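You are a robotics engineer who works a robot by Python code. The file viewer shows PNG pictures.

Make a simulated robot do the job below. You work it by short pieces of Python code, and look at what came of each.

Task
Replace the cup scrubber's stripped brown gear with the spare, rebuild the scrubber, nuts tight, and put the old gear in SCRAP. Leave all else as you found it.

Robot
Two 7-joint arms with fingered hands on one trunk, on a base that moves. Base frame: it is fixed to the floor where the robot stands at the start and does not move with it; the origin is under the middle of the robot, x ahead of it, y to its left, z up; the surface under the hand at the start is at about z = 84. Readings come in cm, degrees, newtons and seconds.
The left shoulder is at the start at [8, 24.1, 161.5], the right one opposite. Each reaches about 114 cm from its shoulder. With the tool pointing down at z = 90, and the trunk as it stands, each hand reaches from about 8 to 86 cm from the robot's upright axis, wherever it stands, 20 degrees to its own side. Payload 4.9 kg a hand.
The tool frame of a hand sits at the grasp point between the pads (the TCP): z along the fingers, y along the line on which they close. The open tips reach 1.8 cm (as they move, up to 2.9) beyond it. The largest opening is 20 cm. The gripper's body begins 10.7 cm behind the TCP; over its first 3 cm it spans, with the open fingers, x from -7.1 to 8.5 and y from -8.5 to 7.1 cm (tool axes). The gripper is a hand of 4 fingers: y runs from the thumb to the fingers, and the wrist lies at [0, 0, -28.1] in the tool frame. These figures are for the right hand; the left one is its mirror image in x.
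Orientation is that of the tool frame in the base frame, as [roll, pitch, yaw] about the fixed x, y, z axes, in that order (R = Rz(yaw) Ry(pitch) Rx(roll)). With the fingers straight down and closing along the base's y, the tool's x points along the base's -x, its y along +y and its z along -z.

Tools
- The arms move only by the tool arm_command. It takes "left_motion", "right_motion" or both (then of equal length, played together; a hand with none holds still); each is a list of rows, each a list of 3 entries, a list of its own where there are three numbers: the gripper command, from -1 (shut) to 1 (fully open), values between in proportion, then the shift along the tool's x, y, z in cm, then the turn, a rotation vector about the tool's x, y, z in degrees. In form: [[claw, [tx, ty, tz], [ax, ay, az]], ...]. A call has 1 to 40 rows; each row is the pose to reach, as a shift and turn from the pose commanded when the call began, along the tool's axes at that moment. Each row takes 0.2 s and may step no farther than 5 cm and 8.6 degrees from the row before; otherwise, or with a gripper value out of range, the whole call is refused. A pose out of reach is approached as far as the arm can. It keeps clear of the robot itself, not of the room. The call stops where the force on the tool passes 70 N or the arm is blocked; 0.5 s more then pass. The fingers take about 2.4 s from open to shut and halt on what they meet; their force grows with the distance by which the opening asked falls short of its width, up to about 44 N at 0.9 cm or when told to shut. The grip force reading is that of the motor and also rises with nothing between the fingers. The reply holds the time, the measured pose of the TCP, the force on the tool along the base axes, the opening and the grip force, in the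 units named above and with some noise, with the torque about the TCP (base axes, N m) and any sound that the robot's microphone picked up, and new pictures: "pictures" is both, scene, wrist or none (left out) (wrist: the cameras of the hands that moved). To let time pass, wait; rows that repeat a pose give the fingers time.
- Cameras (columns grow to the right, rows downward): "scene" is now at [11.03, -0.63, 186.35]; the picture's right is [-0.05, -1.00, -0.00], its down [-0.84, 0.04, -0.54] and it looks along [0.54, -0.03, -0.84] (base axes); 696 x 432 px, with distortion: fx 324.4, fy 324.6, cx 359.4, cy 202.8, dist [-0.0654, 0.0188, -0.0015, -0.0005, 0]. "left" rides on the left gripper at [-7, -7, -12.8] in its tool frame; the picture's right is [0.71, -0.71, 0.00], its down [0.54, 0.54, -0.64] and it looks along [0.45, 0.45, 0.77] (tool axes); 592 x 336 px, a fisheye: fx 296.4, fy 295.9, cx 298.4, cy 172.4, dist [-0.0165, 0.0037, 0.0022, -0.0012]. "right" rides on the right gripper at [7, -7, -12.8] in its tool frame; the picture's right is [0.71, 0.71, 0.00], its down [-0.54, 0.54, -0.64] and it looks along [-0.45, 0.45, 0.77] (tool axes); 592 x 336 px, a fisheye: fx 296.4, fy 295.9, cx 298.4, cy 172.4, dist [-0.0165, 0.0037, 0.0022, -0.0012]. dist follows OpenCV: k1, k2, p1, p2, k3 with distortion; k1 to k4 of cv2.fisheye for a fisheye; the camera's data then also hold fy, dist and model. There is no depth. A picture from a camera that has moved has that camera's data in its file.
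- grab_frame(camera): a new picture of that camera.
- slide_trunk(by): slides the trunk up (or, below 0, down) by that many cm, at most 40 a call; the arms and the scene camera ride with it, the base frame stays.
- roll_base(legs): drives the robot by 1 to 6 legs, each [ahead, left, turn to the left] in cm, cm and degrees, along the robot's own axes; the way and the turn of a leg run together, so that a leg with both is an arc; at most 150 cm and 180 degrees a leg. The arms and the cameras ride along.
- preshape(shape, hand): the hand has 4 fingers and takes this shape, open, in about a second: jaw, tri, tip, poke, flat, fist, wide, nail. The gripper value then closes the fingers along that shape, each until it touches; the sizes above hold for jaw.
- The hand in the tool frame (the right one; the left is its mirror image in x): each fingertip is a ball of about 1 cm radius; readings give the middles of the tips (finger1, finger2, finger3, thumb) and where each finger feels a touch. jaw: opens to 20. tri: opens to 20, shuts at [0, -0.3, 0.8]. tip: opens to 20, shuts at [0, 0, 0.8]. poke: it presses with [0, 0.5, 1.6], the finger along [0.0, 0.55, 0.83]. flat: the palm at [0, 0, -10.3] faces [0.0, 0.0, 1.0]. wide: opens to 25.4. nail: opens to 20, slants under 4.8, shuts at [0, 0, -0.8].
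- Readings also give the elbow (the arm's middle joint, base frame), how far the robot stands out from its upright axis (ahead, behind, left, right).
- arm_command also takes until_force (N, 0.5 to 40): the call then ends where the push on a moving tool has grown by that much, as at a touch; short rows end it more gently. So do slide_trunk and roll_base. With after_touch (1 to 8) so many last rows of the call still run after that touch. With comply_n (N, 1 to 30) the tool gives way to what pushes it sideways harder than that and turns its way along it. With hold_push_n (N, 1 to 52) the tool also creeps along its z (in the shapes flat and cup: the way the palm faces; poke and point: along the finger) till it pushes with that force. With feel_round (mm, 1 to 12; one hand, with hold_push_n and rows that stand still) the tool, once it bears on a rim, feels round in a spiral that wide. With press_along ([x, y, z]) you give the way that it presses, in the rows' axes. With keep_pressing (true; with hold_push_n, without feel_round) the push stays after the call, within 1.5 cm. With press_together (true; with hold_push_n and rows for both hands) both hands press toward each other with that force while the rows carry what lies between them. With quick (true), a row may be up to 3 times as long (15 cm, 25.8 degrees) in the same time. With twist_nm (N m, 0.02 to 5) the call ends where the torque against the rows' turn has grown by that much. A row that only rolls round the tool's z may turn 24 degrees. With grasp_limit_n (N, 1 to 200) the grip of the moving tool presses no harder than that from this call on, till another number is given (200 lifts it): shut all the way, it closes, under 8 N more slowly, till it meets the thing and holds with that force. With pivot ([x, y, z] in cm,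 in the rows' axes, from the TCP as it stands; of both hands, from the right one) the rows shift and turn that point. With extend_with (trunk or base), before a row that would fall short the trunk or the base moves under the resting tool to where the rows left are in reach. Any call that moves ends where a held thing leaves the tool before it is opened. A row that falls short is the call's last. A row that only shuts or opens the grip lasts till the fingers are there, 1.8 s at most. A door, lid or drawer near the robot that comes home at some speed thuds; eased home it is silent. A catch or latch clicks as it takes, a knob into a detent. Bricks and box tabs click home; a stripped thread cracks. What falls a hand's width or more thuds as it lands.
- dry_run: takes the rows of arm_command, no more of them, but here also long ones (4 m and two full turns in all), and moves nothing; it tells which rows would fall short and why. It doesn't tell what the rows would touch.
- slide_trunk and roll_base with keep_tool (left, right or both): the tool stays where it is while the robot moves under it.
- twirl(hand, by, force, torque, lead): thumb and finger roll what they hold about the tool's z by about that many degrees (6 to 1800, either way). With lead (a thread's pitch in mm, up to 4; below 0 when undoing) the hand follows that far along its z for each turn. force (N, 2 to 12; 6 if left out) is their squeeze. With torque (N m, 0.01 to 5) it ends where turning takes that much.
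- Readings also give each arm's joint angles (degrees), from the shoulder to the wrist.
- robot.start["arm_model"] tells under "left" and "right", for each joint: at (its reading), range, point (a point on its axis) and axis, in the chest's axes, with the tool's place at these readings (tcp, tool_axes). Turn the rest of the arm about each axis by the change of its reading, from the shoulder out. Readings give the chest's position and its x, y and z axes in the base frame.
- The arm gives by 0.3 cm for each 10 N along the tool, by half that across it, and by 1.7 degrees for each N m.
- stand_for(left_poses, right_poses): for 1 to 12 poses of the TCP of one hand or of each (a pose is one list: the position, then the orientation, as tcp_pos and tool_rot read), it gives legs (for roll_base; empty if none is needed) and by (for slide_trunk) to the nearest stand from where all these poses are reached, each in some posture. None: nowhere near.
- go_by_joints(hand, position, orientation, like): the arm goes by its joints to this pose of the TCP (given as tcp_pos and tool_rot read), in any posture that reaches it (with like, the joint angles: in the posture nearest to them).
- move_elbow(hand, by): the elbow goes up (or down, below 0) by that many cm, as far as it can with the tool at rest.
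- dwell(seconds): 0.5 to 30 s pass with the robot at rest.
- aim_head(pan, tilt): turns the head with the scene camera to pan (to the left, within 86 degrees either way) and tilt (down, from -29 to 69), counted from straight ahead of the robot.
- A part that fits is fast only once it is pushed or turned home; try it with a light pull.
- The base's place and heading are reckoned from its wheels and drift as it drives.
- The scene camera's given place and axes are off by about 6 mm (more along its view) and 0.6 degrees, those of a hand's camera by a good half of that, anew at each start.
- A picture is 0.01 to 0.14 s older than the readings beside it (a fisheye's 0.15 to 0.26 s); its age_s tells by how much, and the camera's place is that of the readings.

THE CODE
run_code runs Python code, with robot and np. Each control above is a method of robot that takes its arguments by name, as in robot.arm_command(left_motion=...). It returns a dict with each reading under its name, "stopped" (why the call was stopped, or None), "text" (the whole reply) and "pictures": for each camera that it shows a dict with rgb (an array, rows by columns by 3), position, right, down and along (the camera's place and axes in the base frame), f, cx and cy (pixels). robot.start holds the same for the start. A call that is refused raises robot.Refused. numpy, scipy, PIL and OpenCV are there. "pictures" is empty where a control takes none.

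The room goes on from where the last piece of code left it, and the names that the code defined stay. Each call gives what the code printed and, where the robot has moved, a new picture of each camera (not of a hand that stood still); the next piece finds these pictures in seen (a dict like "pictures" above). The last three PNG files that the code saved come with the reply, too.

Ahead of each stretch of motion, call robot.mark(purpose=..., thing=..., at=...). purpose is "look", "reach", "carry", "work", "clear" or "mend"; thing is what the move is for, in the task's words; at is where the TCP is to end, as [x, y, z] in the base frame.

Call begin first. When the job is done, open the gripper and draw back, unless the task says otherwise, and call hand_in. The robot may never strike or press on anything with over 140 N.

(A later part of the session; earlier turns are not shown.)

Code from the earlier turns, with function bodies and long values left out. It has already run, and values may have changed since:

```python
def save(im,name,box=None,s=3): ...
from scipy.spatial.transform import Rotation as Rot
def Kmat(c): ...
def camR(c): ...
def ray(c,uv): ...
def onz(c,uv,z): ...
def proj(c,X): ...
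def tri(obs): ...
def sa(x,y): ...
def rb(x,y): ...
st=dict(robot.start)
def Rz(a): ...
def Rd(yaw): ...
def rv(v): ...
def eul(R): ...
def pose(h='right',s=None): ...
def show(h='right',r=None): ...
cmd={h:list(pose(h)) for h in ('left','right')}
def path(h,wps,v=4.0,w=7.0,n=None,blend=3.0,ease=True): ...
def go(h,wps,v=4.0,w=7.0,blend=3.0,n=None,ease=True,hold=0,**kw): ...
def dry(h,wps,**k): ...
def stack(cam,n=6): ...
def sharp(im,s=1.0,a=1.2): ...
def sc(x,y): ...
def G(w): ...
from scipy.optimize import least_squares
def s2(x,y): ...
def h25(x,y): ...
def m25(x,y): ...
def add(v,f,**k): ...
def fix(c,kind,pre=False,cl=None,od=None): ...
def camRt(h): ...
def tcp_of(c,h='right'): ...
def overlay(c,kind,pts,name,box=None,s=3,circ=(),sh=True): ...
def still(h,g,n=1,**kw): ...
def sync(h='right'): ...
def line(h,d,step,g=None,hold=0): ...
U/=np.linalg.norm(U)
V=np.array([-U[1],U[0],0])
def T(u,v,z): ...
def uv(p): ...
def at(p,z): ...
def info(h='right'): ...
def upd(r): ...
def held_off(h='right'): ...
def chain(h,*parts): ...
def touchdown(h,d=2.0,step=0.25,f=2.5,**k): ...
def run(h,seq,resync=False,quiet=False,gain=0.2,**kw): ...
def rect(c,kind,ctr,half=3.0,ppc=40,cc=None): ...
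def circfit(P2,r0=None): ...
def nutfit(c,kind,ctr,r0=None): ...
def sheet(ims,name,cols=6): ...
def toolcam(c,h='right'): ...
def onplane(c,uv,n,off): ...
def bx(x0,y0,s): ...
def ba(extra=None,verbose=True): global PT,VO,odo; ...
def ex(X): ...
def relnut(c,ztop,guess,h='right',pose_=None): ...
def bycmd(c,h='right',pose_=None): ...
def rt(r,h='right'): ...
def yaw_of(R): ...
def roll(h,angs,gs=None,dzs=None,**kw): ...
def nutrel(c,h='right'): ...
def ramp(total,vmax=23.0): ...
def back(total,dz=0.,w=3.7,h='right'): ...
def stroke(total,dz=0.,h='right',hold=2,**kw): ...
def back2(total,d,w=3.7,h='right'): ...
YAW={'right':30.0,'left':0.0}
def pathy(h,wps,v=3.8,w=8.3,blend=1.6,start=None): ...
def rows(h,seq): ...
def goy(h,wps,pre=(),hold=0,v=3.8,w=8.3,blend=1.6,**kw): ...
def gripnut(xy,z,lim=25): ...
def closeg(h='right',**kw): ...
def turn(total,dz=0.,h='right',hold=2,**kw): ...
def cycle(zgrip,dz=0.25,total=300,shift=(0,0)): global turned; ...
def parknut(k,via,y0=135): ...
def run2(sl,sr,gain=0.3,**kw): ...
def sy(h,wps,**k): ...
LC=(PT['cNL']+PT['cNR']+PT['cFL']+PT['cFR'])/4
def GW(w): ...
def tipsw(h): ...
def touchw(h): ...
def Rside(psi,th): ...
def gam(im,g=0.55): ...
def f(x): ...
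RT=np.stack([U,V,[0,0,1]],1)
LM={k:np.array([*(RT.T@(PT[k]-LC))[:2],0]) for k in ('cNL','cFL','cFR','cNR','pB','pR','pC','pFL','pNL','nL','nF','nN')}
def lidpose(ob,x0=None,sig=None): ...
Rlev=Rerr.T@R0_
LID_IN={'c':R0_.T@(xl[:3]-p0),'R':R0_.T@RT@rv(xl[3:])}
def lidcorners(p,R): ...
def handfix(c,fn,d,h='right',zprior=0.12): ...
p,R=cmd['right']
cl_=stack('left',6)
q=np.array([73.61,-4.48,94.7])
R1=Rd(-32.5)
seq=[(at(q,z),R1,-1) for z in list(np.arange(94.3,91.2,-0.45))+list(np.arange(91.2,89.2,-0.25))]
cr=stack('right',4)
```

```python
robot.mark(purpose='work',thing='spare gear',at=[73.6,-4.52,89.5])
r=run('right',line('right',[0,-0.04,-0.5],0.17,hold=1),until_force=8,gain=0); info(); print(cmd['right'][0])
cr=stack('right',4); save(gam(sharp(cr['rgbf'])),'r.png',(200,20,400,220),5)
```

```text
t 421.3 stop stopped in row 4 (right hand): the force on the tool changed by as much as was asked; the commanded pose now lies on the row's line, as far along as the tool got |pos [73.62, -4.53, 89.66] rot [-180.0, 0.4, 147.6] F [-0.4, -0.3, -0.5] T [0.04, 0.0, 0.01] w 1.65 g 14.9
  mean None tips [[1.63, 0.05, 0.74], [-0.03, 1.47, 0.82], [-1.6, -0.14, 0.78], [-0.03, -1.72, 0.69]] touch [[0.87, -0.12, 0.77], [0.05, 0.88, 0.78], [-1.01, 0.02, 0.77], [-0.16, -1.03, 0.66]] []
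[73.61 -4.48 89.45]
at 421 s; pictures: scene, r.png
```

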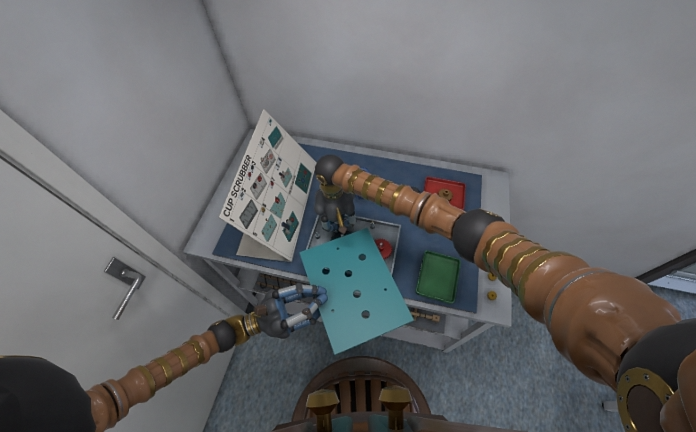

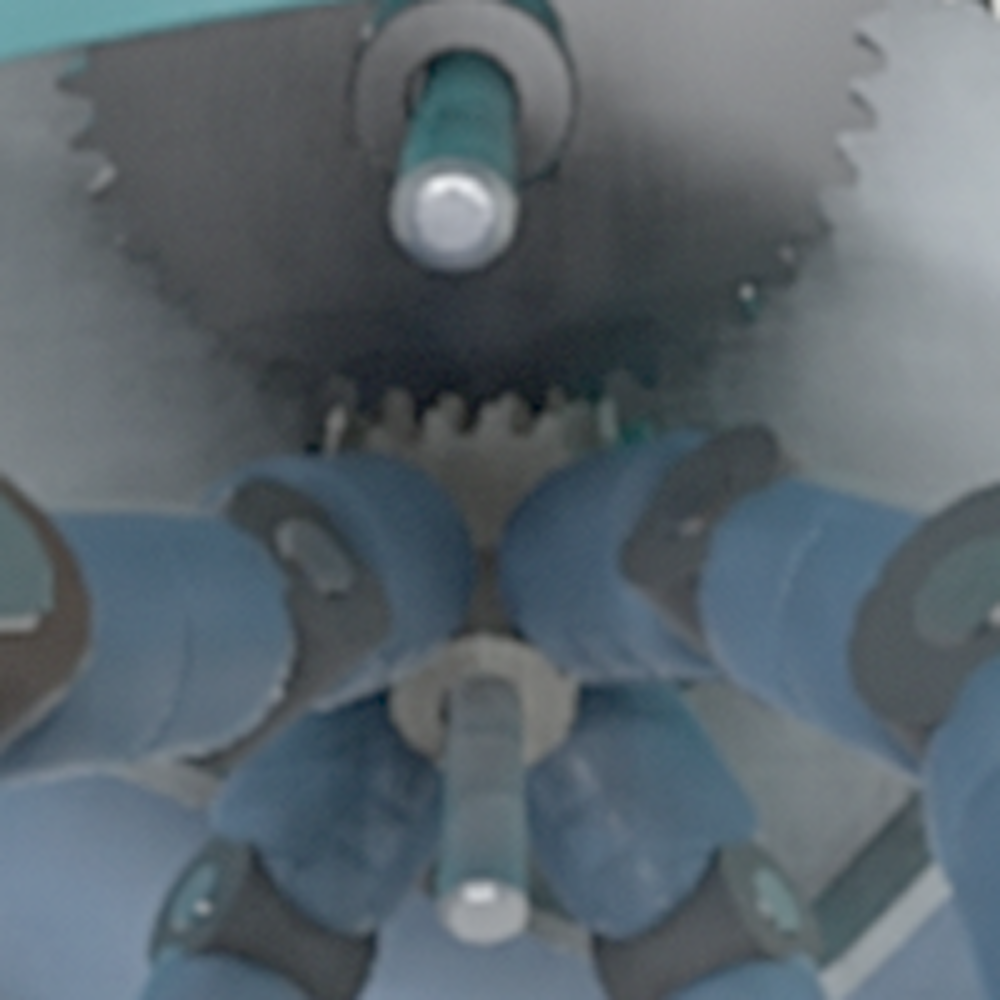

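```python
q=np.array([73.61,-4.5,89.6]); w=T(29,15,107)
robot.mark(purpose='clear',thing='spare gear',at=w.round(1).tolist())
R1=cmd['right'][1]
pre=[(q,R1,G(2.9)),(q,R1,G(2.9))]
r=goy('right',[(at(q,95.5),-32.5,G(3.0)),(at(q,102),-28,G(4)),(w,30,G(14))],pre=pre,hold=2)
cr=stack('right',5); save(sharp(cr['rgbf']),'r.png',None,2.5)
cs=stack('scene',8); save(sharp(cs['rgbf']),'s.png',(280,180,440,360),5)
```

```text
resid [-0.1  -0.02 -0.16] cam [-0.16 -0.02  0.02]
t 425.0 stop None |pos [66.32, -23.8, 106.84] rot [-179.8, 0.5, -150.1] F [0.4, 0.1, -0.4] T [-0.01, 0.01, 0.02] w 13.85 g 0.1
at 425 s; pictures: scene, right, r.png, s.png
```

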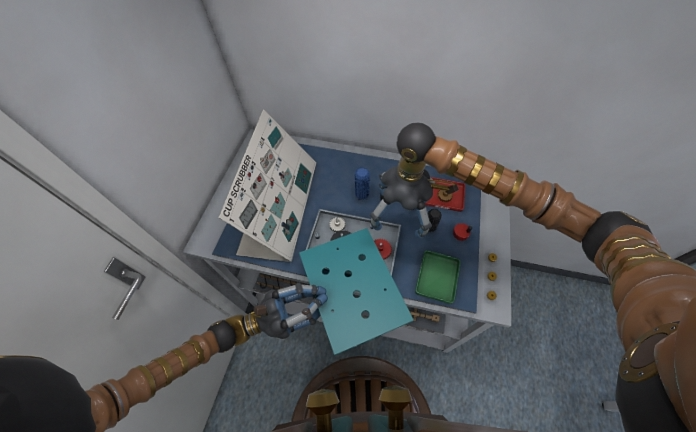

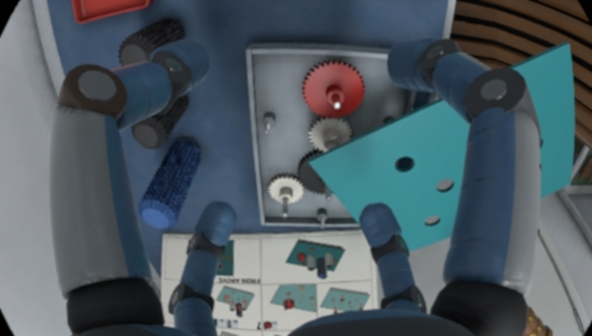

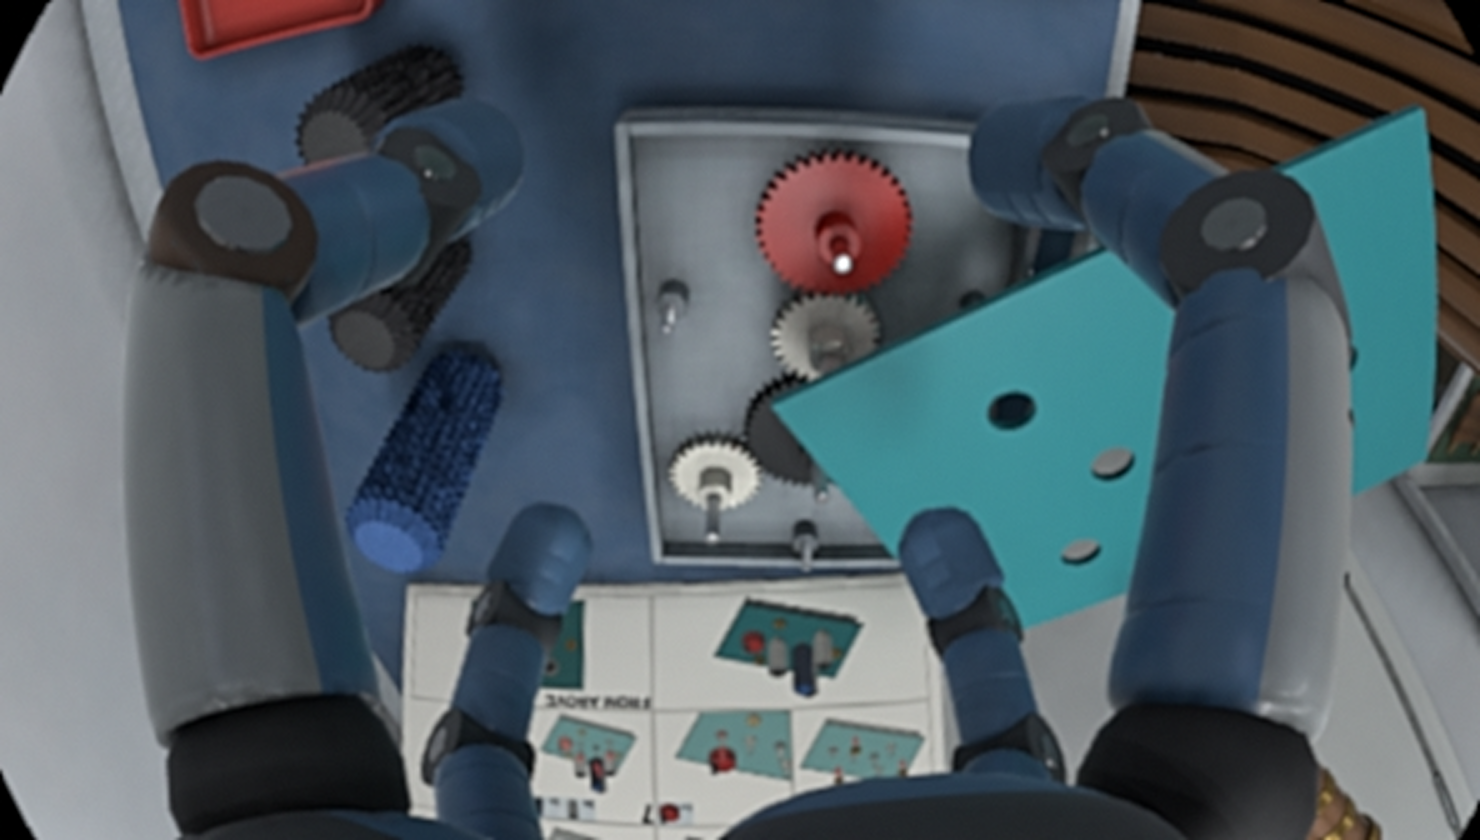

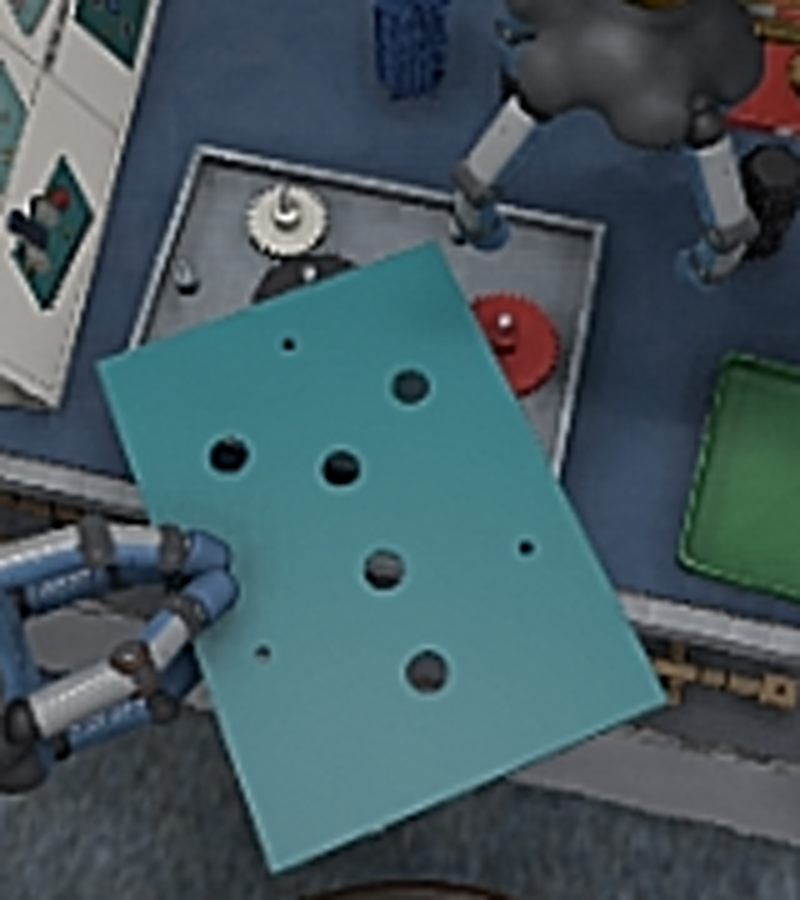

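```python
cl_=stack('left',6); save(sharp(cl_['rgbf']),'l.png',None,2.5)
fs=bx(280,180,5)
S_=dict(cNL=(97,364),cFL=(435,240),cFR=(668,704),cNR=(274,874),nL=(289,344),pFL=(410,386),pNL=(229,455),pB=(341,467),pR=(384,569),pC=(426,671),nF=(526,547),nN=(263,653))
L_=dict(cNL=(184,524),cNR=(1372,381),cFR=(1066,127),cFL=(432,211),nL=(406,304),pFL=(576,217),pB=(637,260),pR=(835,233),pC=(1016,215),nF=(858,160))
R_=dict(cFL=(772,404),cFR=(1424,109),pFL=(1011,411),pB=(1112,463),pNL=(1080,551))
xo=handfix(cr,h25,dict(pC=(843,264),pFL=(712,537),sF=(667,331),sL=(806,570)))
p,R=cmd['right']; crf=fix(bycmd(cr,'right',(p+xo[:3],rv(xo[3:])@R)),'right')
x0=np.r_[T(20,-5,96.4),0,0,-55]
for ob in ([(fix(cs,'scene'),fs,S_,0.4)],[(fix(bycmd(cl_,'left'),'left'),h25,L_,0.7)],[(crf,h25,R_,0.7)],[(fix(cs,'scene'),fs,S_,0.4),(fix(bycmd(cl_,'left'),'left'),h25,L_,0.7),(crf,h25,R_,0.7)]):
    x=lidpose(ob,x0)
pl,Rl=cmd['left']; print(uv(pl+Rl@LID_IN['c']),Rot.from_matrix(RT.T@Rl@LID_IN['R']).as_rotvec(degrees=True))
print(Rlev, Rot.from_matrix(Rside(0,0).T@Rlev).as_rotvec(degrees=True))
overlay(bycmd(cr,'right',(p+xo[:3],rv(xo[3:])@R)),'right',[PT[k] for k in PT],'r.png',(230,30,450,250),4)
```

```text
hand offset [ 0.21 -0.02  0.02 -0.05 -0.   -0.02] res [ 0.   1.1  0.   2.  -0.3 -1.6  0.2 -1.6]
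lid centre uvz [19.62 -5.29 96.44] rot about u,v,z [ -3.02  -3.57 -54.74] rms 0.52
lid centre uvz [19.46 -5.55 96.31] rot about u,v,z [ -1.7   -3.35 -54.58] rms 0.56
lid centre uvz [19.7  -5.17 96.56] rot about u,v,z [ -3.14  -4.68 -54.42] rms 0.27
lid centre uvz [19.56 -5.37 96.25] rot about u,v,z [ -1.83  -3.7  -54.98] rms 1.3
[19.81 -5.45 96.45] [ -0.  -0. -55.]
[[-0.15  0.24  0.96]
 [-0.63  0.72 -0.27]
 [-0.76 -0.65  0.04]] [ 1.77 -1.78  4.49]
at 425 s; pictures: l.png, r.png
```

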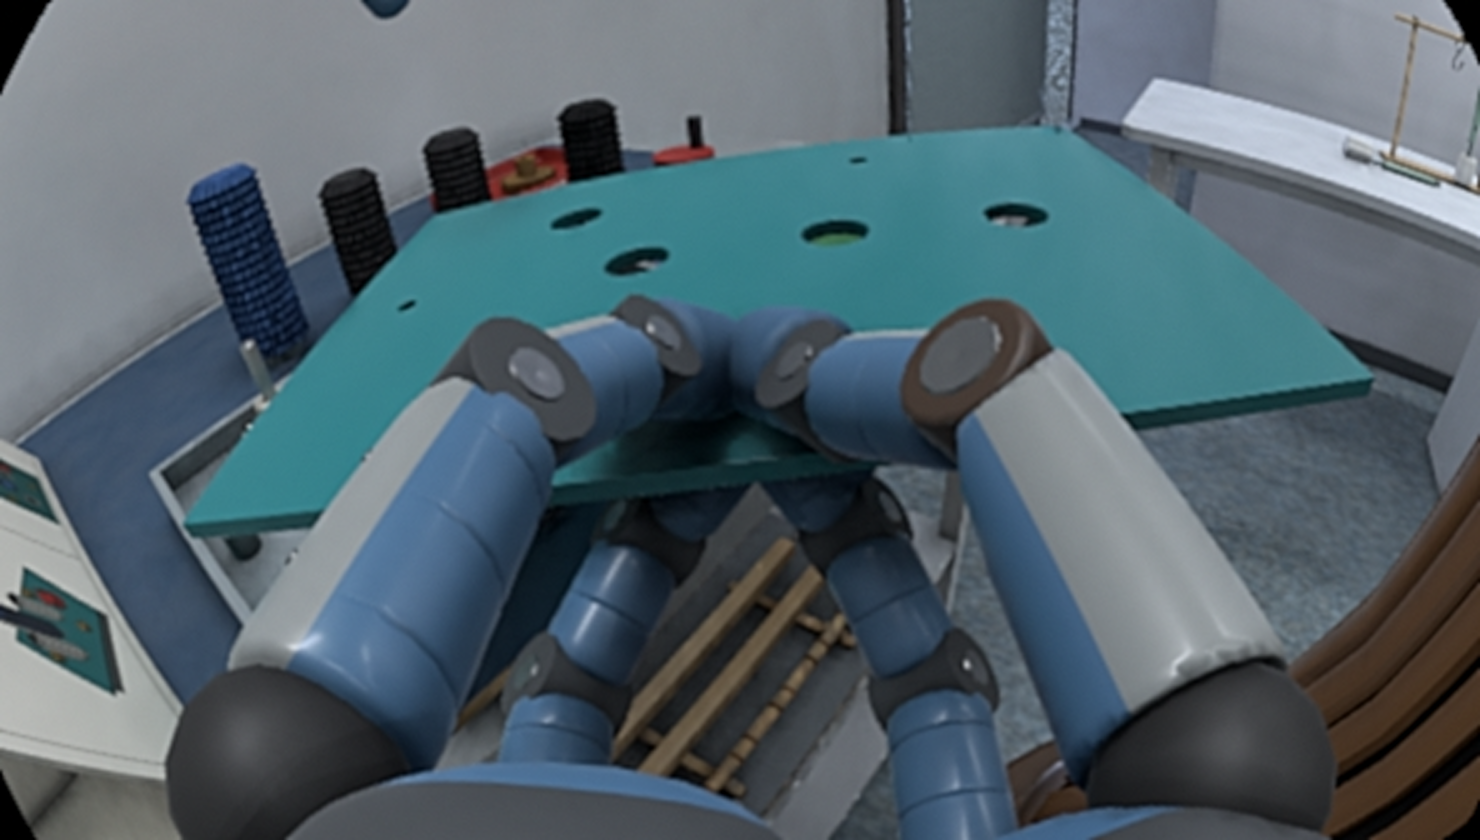

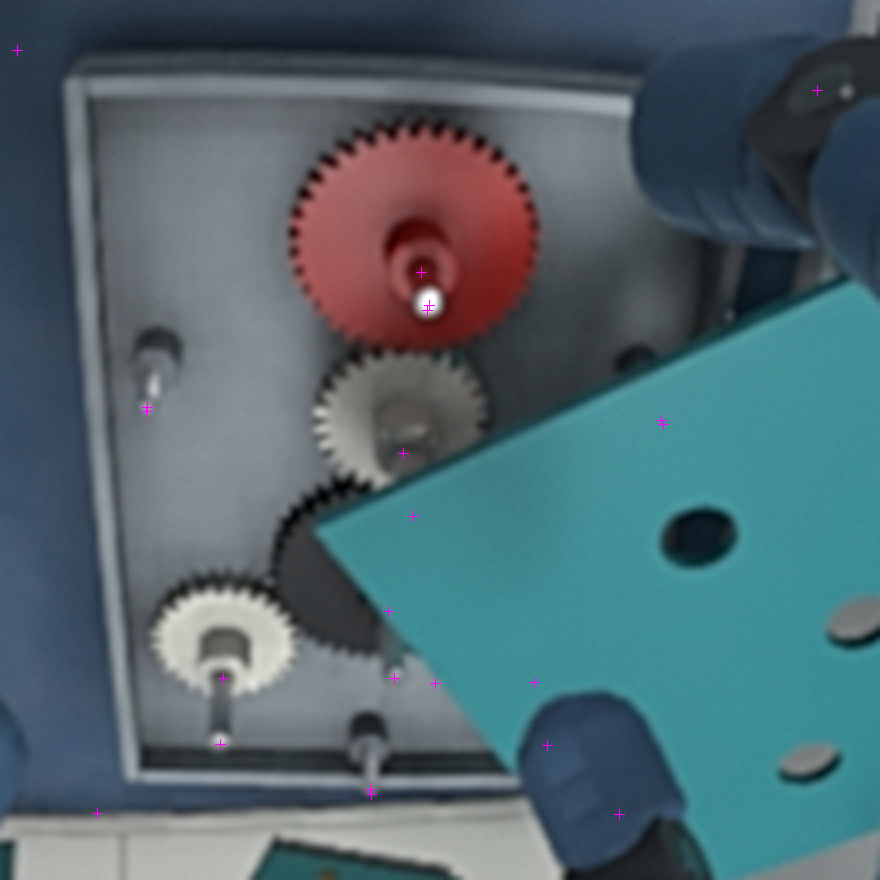

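```python
x=lidpose([(fix(cs,'scene'),fs,S_,0.4),(crf,h25,R_,0.7)],x0)
def setin(x):
    pl,Rl=cmd['left']; LID_IN['c']=Rl.T@(x[:3]-pl); LID_IN['R']=Rl.T@RT@rv(x[3:])
def handfor(c,Rl_):
    """left TCP pose that puts the lid's top centre at c with orientation Rl_"""
    R=Rl_@LID_IN['R'].T; return np.array(c)-R@LID_IN['c'],R
setin(x); print(LID_IN['c'],uv(at(LC,0)))
pT,RTg=handfor(at(LC,94.6),RT); print(uv(pT),Rot.from_matrix(Rside(0,0).T@RTg).as_rotvec(degrees=True))
wps=[(T(13.5,-5,96.4),Rz(-20)@RTg,-1),(at(pT,96.3),RTg,-1),(pT,RTg,-1)]
seq=path('left',wps,v=1.3,w=3.2,blend=1.5)
for s in seq[::3]+[seq[-1]]: print(uv(s[0]).round(1),lidcorners(s[0],s[1]).round(1).tolist())
print(len(seq)); d=robot.dry_run(left_motion=rows('left',seq)); print(d['text'][:400])
```

```text
lid centre uvz [19.63 -5.26 96.43] rot about u,v,z [ -2.78  -4.13 -54.79] rms 0.63
[0.07 0.51 9.53] [15.55 11.07  0.  ]
[15.83  1.53 94.45] [ 2.34 -1.99  9.25]
[ 12.  -10.9  96.4] [[1.4, 1.0, 95.3], [19.5, 14.1, 95.1], [37.6, -11.2, 97.6], [19.8, -24.2, 97.8]]
[12.4 -9.4 96.4] [[0.2, 0.8, 95.6], [16.1, 16.4, 95.3], [37.8, -6.0, 97.2], [22.0, -21.5, 97.5]]
[12.8 -7.8 96.4] [[-1.0, 0.3, 96.0], [12.2, 18.3, 95.7], [37.3, -0.2, 96.9], [24.3, -18.1, 97.1]]
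[13.2 -6.2 96.4] [[-1.7, -0.5, 96.3], [8.3, 19.5, 96.2], [36.1, 5.3, 96.7], [26.2, -14.4, 96.8]]
[13.8 -4.1 96.4] [[-1.8, -0.9, 96.5], [4.7, 20.4, 96.5], [34.5, 11.0, 96.5], [28.1, -10.1, 96.5]]
[14.9 -1.  96.3] [[-1.0, -0.4, 96.5], [1.9, 21.7, 96.5], [32.8, 17.4, 96.5], [30.0, -4.5, 96.5]]
[15.8  1.5 95.5] [[-0.1, -0.1, 95.6], [-0.0, 22.2, 95.6], [31.2, 22.0, 95.6], [31.2, -0.1, 95.6]]
[15.8  1.5 94.5] [[-0.1, -0.1, 94.6], [-0.1, 22.2, 94.6], [31.1, 22.1, 94.6], [31.2, 0.0, 94.6]]
21
every row is in reach
left fingertips at the last pose, as now bent (base frame): [[57.9, -6.8, 94.8], [57.7, -6.7, 93.0], [57.4, -8.2, 93.0], [57.4, -7.9, 94.8]]
at 425 s; pictures: scene
```

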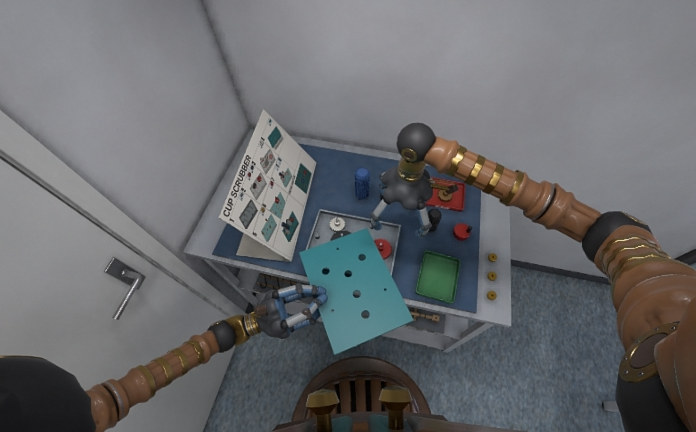

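```python
robot.mark(purpose='carry',thing='lid',at=pT.round(1).tolist())
r=run('left',seq+[seq[-1]]*2,gain=0)
cr=stack('right',6); save(sharp(cr['rgbf']),'r.png',(220,20,460,250),4)
cs=stack('scene',8); save(sharp(cs['rgbf']),'s.png',(290,190,420,300),7)
cl_=stack('left',6); save(sharp(cl_['rgbf']),'l.png',None,2.5); info('left')
```

```text
t 430.1 stop None |pos [57.03, -7.52, 94.33] rot [-85.3, 54.1, -102.6] F [0.4, -0.5, -4.7] T [0.09, 0.38, 0.01] w 1.28 g 43.6
  mean [0.19, -0.2, -4.41] tips [[-0.68, 0.46, 0.67], [0.7, 1.63, 0.32], [1.63, 0.37, 0.38], [0.0, -0.49, 0.4]] touch [[-0.3, 0.37, 0.51], [0.36, 1.22, 0.79], [1.19, 0.11, 0.84], [0.04, -0.1, 0.46]] []
at 430 s; pictures: scene, left, r.png, s.png, l.png
```

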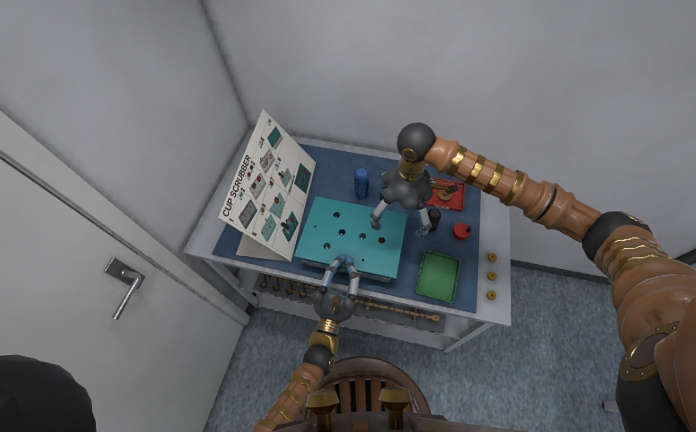

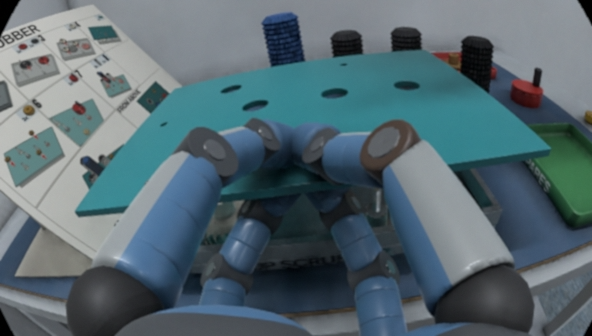

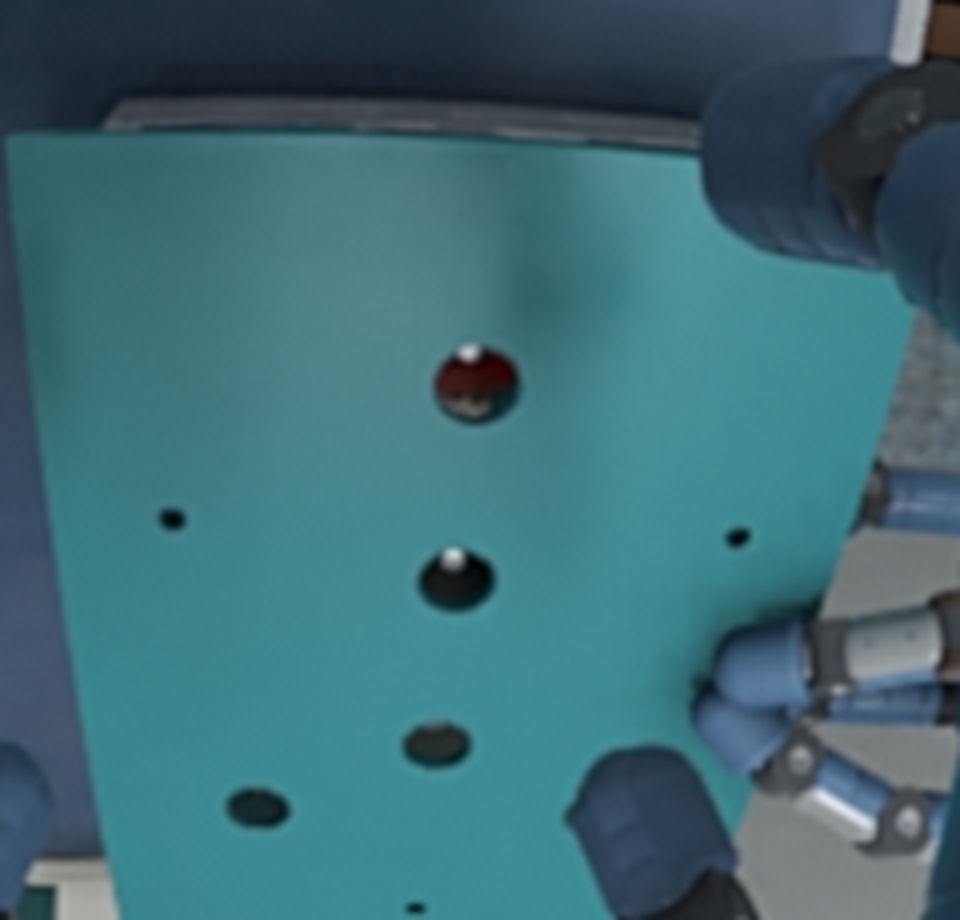

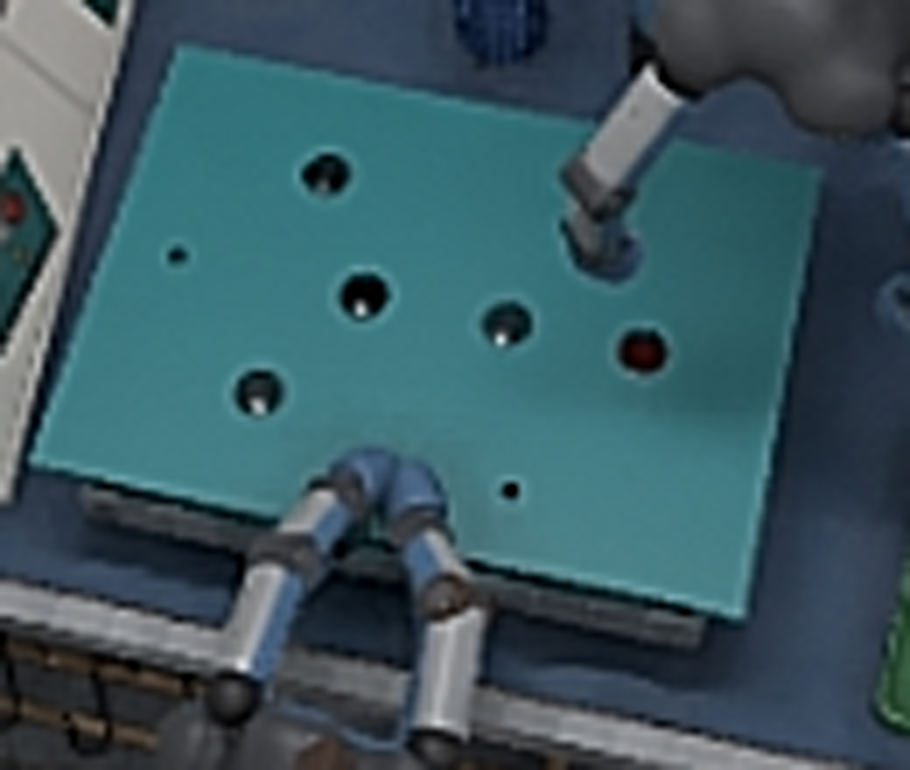

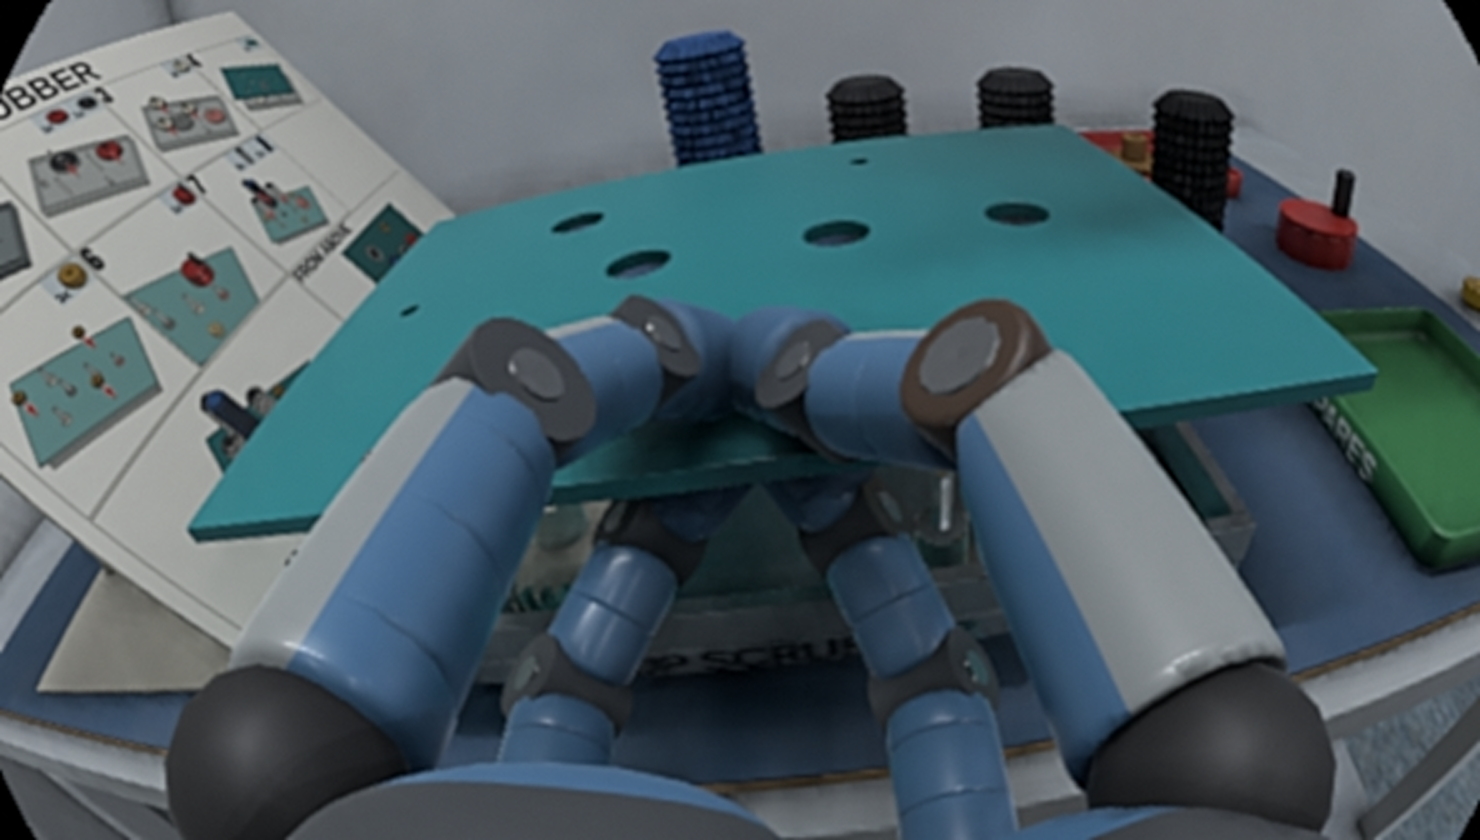

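```python
fr=bx(220,20,4); fs=bx(290,190,7)
R_=dict(pC=(477,384),pR=(457,580),pB=(437,745),pFL=(258,808),nF=(172,519),nN=(738,537),nL=(415,908),cFR=(6,135))
S_=dict(cFL=(178,45),cFR=(823,174),cNR=(746,617),cNL=(30,463),pFL=(326,174),nL=(177,256),pB=(364,296),pR=(508,325),pC=(643,352),pNL=(260,392),nN=(511,490))
L_=dict(cNL=(190,529),cNR=(1376,373),cFR=(1067,125),cFL=(437,222),nL=(409,310),pFL=(578,222),pB=(639,263),pR=(837,233),pC=(1017,213),nF=(859,161))
csf=fix(cs,'scene'); clf=fix(bycmd(cl_,'left'),'left')
for k,u in dict(pC=(470,352),pR=(454,557)).items(): print('right',k,proj(crf,PT[k])-fr(*u))
for k,u in dict(pFL=(326,186),pB=(361,307),pR=(501,338),pNL=(259,404)).items(): print('scene',k,proj(csf,PT[k])-fs(*u))
for ob in ([(csf,fs,S_,0.4)],[(clf,h25,L_,0.7)],[(crf,fr,R_,0.5)],[(csf,fs,S_,0.4),(crf,fr,R_,0.5)]):
    x=lidpose(ob)
print('target',uv(at(LC,0)))
for k in ['pB','pR','pC','pFL','pNL','nL','nF','nN']:
    kk={'nL':'sL','nF':'sF','nN':'sN'}.get(k,k)
    print(k,uv(x[:3]+RT@rv(x[3:])@LM[k]),uv(PT[kk]),'model diff',uv(at(LC,0)+RT@LM[k])[:2]-uv(PT[kk])[:2])
```

```text
right pC [-0.21 -1.8 ]
right pR [-0.3  -0.22]
scene pFL [-0.55  0.41]
scene pB [-0.17  0.21]
scene pR [-0.16 -0.18]
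scene pNL [-0.53  0.21]
lid centre uvz [15.89 10.98 94.41] rot about u,v,z [-1.    0.66  0.08] rms 0.38
lid centre uvz [15.7  10.77 94.37] rot about u,v,z [0.02 0.09 0.03] rms 0.61
lid centre uvz [15.81 11.13 94.33] rot about u,v,z [-1.41 -0.31  0.2 ] rms 0.64
lid centre uvz [15.81 11.11 94.3 ] rot about u,v,z [-0.9  -0.16  0.07] rms 0.74
target [15.55 11.07  0.  ]
pB [12.28 11.11 94.29] [12.02 11.06 92.83] model diff [0. 0.]
pR [18.83 11.12 94.31] [18.56 11.07 92.82] model diff [0. 0.]
pC [25.05 11.09 94.33] [24.79 11.04 91.67] model diff [0. 0.]
pFL [ 8.96 16.81 94.19] [ 8.7  16.77 92.81] model diff [0. 0.]
pNL [ 8.95  5.41 94.37] [ 8.68  5.38 92.8 ] model diff [-0.  0.]
nL [ 3.51 11.1  94.27] [ 3.24 11.07 90.22] model diff [0. 0.]
nF [20.77 18.92 94.19] [20.51 18.87 90.22] model diff [0. 0.]
nN [20.79  3.31 94.44] [20.52  3.25 90.22] model diff [0. 0.]
at 430 s; pictures: none, as the robot has not moved
```

```python
setin(x)
def lidat(tilt,zF,du=0,dv=0,dyaw=0,droll=0):
    """hand pose with the far stud hole's underside at height zF on the stud's axis"""
    Rl_=RT@rv(np.array([0,0,dyaw]))@rv(np.array([-tilt,droll,0.]))
    h=LM['nF']+[0,0,-0.4]; c=at(PT['sF'],zF+0.1)+du*U+dv*V-Rl_@h
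    return handfor(c,Rl_)
print(RT[:,0],U)
pa,Ra=lidat(7,90.6); print(uv(pa),Rot.from_matrix(Rside(0,0).T@Ra).as_rotvec(degrees=True),lidcorners(pa,Ra))
p0,R0=cmd['left']; pm_,Rm_=handfor(at(LC,94.0),RT@rv(np.array([-1.5,0,0])))
robot.mark(purpose='carry',thing='lid',at=pa.round(1).tolist())
seq=path('left',[(pm_,Rm_,-1),(pa,Ra,-1)],v=0.4,w=1.2,blend=0.3); print(len(seq))
r=run('left',seq+[seq[-1]]*2,gain=0,until_force=3); info('left')
cr=stack('right',6); save(sharp(cr['rgbf']),'r.png',(220,20,460,250),4)
cs=stack('scene',8); save(sharp(cs['rgbf']),'s.png',(290,190,420,300),7)
cl_=stack('left',6); save(sharp(cl_['rgbf']),'l.png',None,2.5)
```

```text
[-0.27 -0.96  0.  ] [-0.27 -0.96  0.  ]
[15.56  1.66 93.22] [-1.56  2.72  9.37] [[-0.05  0.11 93.41]
 [-0.09 22.25 90.69]
 [31.12 22.13 90.7 ]
 [31.2   0.2  93.4 ]]
7
t 432.4 stop None |pos [57.24, -7.24, 93.22] rot [-95.3, 54.3, -110.8] F [0.0, 0.5, -4.4] T [0.12, 0.38, 0.0] w 1.26 g 43.8
  mean [0.25, 0.0, -4.37] tips [[-0.78, 0.52, 0.62], [0.7, 1.63, 0.32], [1.63, 0.37, 0.38], [0.0, -0.49, 0.4]] touch [None, [0.25, 1.15, 0.89], [1.22, 0.01, 0.87], [0.16, -0.13, 0.28]] []
at 432 s; pictures: scene, left, r.png, s.png, l.png
```

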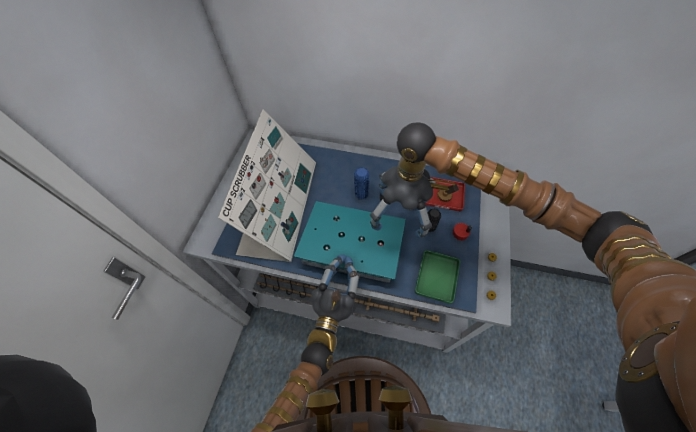

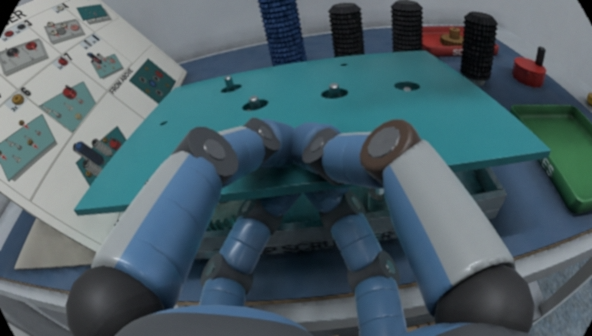

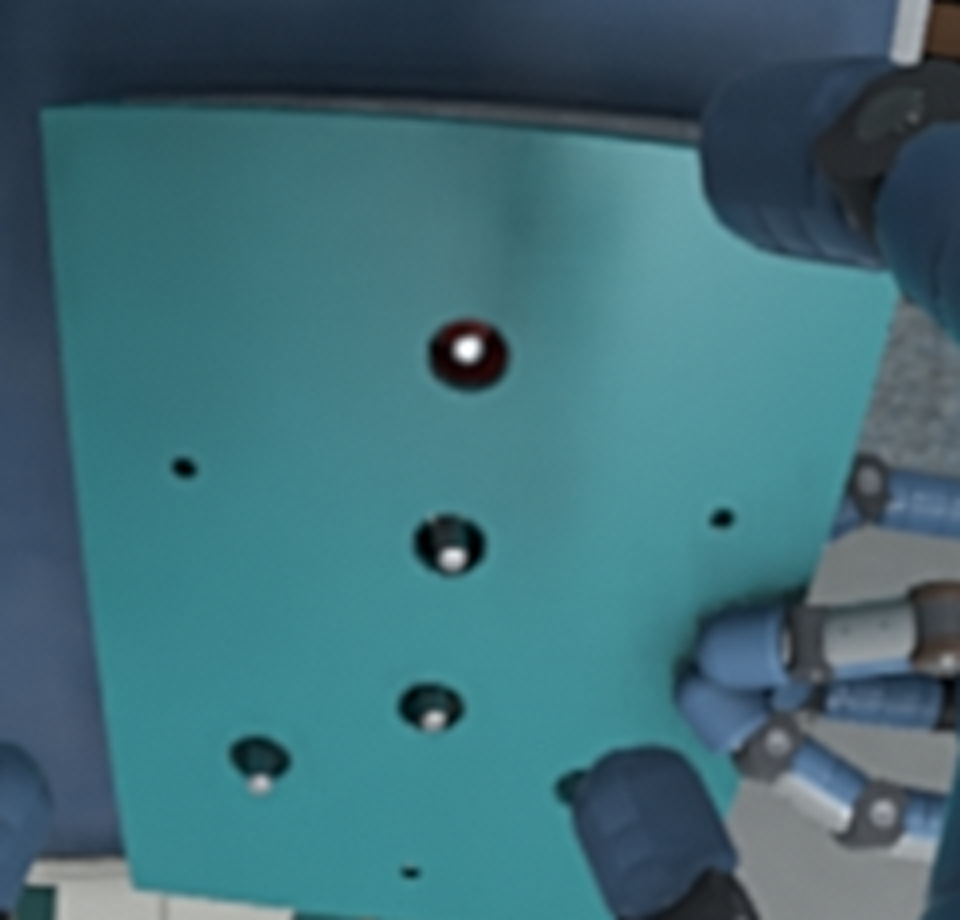

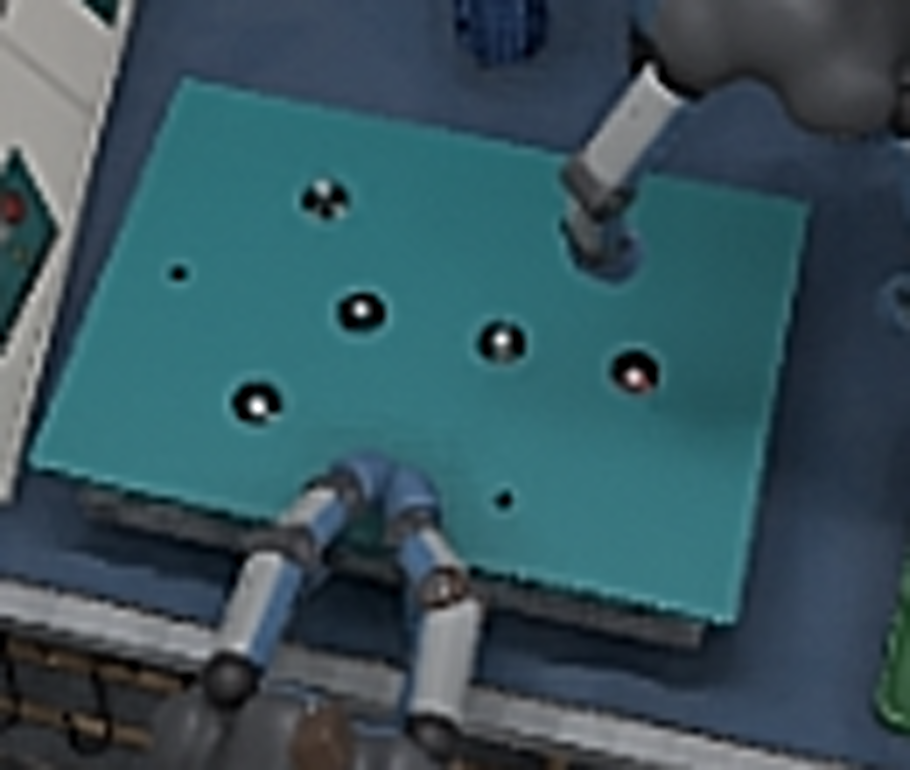

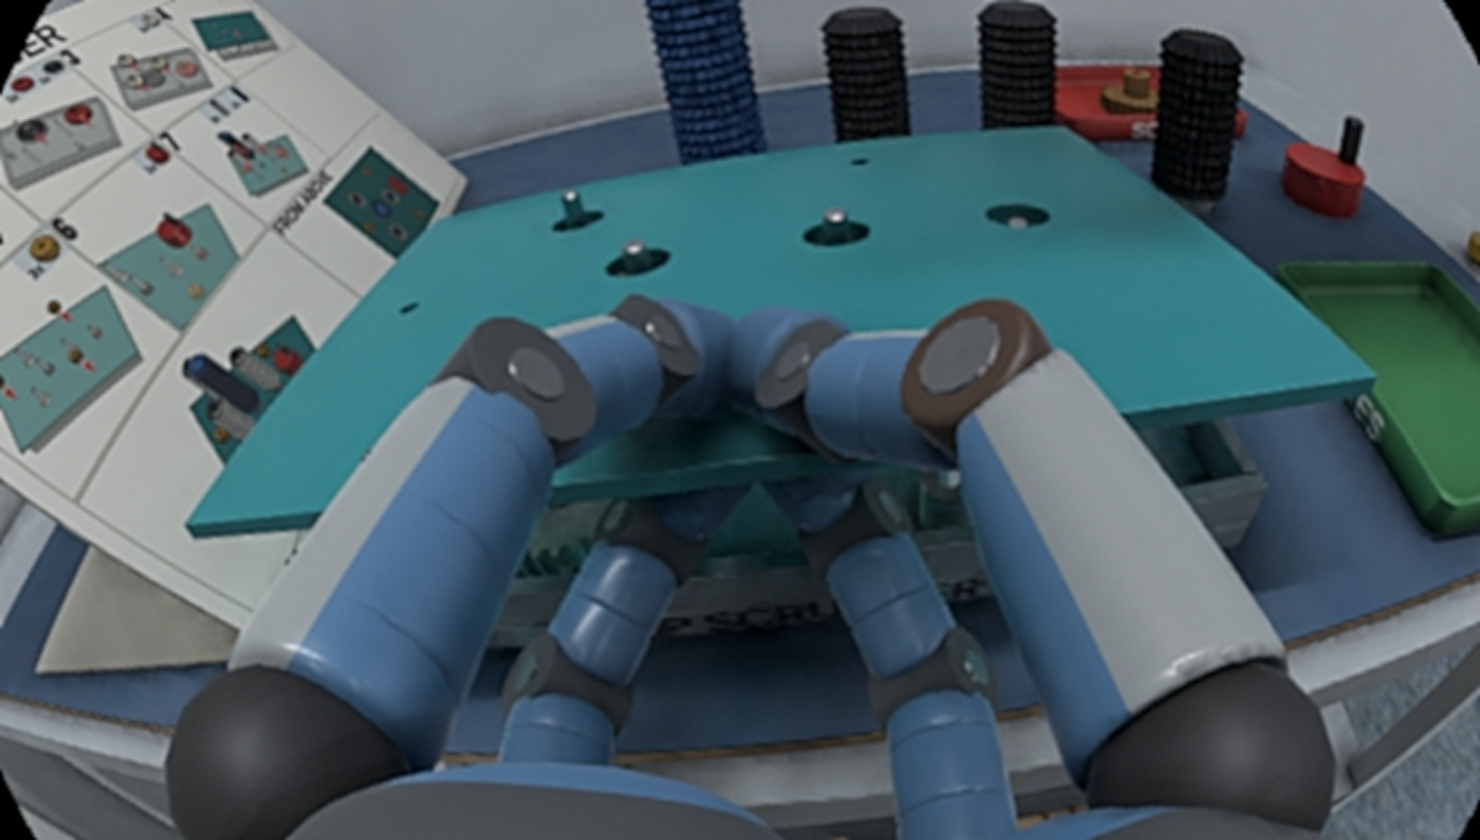

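```python
def lidrel(obs,x0):
    n=len(obs)
    def f(z):
        x=z[:6]; R=RT@rv(x[3:]); res=[]
        for i,(cc,fn,d,pins,sg,sp,sr) in enumerate(obs):
            e=z[6+6*i:12+6*i]; c2=dict(cc); Rc=rv(e[3:])@camR(cc); c2.update(position=cc['position']+e[:3],right=Rc[:,0],down=Rc[:,1],along=Rc[:,2])
            res.append(((proj(c2,[x[:3]+R@LM[k] for k in d])-np.array([fn(*a) for a in d.values()]))/sg).ravel())
            if pins: res.append(((np.atleast_2d(proj(c2,[PT[k] for k in pins]))-np.array([fn(*a) for a in pins.values()]))/sg).ravel())
            res+= [e[:3]/sp,e[3:]/sr]
        return np.concatenate(res)
    s=least_squares(f,np.r_[x0,np.zeros(6*n)]); x=s.x[:6]; C=np.linalg.inv(s.jac.T@s.jac)
    print('lid',uv(x[:3]),x[3:],'rms',np.sqrt(np.mean(s.fun**2)).round(2),'sd',np.sqrt(np.diag(C))[:6]); print('cams',s.x[6:].reshape(-1,6))
    R=RT@rv(x[3:])
    for k,kk in (('nF','sF'),('nL','sL'),('nN','sN'),('pFL','pFL'),('pC','pC')):
        X=x[:3]+R@(LM[k]+[0,0,-0.4]); print('  ',k,'off',(uv(X)-uv(PT[kk]))[:2],'underside z',round(X[2]-0.1,2))
    return x
R_=dict(pC=(469,355),pR=(450,545),pB=(432,706),pFL=(260,758),nF=(183,467),nN=(722,519),nL=(411,873),cFR=(41,108),cFL=(135,888))
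Rp=dict(pC=(467,349),pR=(452,557),pB=(434,718),pFL=(261,783))
S_=dict(cFL=(184,77),cFR=(809,205),cNR=(737,624),cNL=(30,465),pFL=(325,200),nL=(178,273),pB=(361,312),pR=(502,342),pC=(635,371),pNL=(257,402),nN=(504,500))
Sp=dict(pFL=(324,186),pB=(360,309),pR=(502,339),pC=(634,376),pNL=(258,405))
L_=dict(cNL=(187,526),cNR=(1375,378),cFR=(1066,126),cFL=(436,220),nL=(409,308),pFL=(578,220),pB=(638,262),pR=(837,233),pC=(1018,215),nF=(860,161))
Lp=dict(pFL=(570,195),pB=(633,246),pR=(835,214),pC=(1018,222))
csf=fix(cs,'scene'); clf=fix(bycmd(cl_,'left'),'left')
x=lidrel([(crf,fr,R_,Rp,0.5,0.2,0.3),(csf,fs,S_,Sp,0.3,0.3,0.2),(clf,h25,L_,Lp,0.7,0.3,0.4)],np.r_[at(LC,92),-7,0,0])
```

```text
lid [15.51 11.11 92.13] [-6.33  0.58 -0.2 ] rms 0.63 sd [0.03 0.03 0.04 0.24 0.19 0.15]
cams [[-0.27 -0.1  -0.16  0.19 -0.35 -0.19]
 [ 0.11  0.04 -0.06 -0.01  0.05  0.07]
 [ 0.3  -0.15  0.07  0.07  0.29 -0.05]]
   nF off [-0.02 -0.07] underside z 90.73
   nL off [-0.04  0.05] underside z 91.76
   nN off [-0.06  0.02] underside z 92.45
   pFL off [-0.02 -0.01] underside z 91.08
   pC off [-0.04 -0.04] underside z 91.55
at 432 s; pictures: none, as the robot has not moved
```

```python
setin(x)
pa,Ra=lidat(6.6,89.6); print(uv(cmd['left'][0]),uv(pa))
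robot.mark(purpose='carry',thing='lid',at=pa.round(1).tolist())
pb,Rb=lidat(6.4,90.5)
seq=path('left',[(pb,Rb,-1),(pa,Ra,-1)],v=0.2,w=1.0,blend=0.1); print(len(seq))
r=run('left',seq+[seq[-1]]*2,gain=0,until_force=3); info('left')
cr=stack('right',6); save(sharp(cr['rgbf']),'r.png',(220,20,460,250),4)
cl_=stack('left',6); save(sharp(cl_['rgbf']),'l.png',(130,30,450,150),4.5)
```

```text
[15.56  1.66 93.22] [15.62  1.72 92.12]
7
t 434.4 stop stopped in row 8 (left hand): the force on the tool changed by as much as was asked; the commanded pose now lies on the row's line, as far along as the tool got |pos [57.39, -7.42, 92.3] rot [-95.2, 53.8, -110.7] F [-1.1, 1.2, -1.1] T [0.03, 0.34, 0.05] w 1.26 g 44.4
  mean None tips [[-0.78, 0.52, 0.62], [0.7, 1.63, 0.32], [1.63, 0.37, 0.38], [0.0, -0.49, 0.4]] touch [None, [0.3, 1.17, 0.82], [1.19, 0.01, 0.81], [0.3, -0.07, 0.37]] []
at 434 s; pictures: scene, left, r.png, l.png
```

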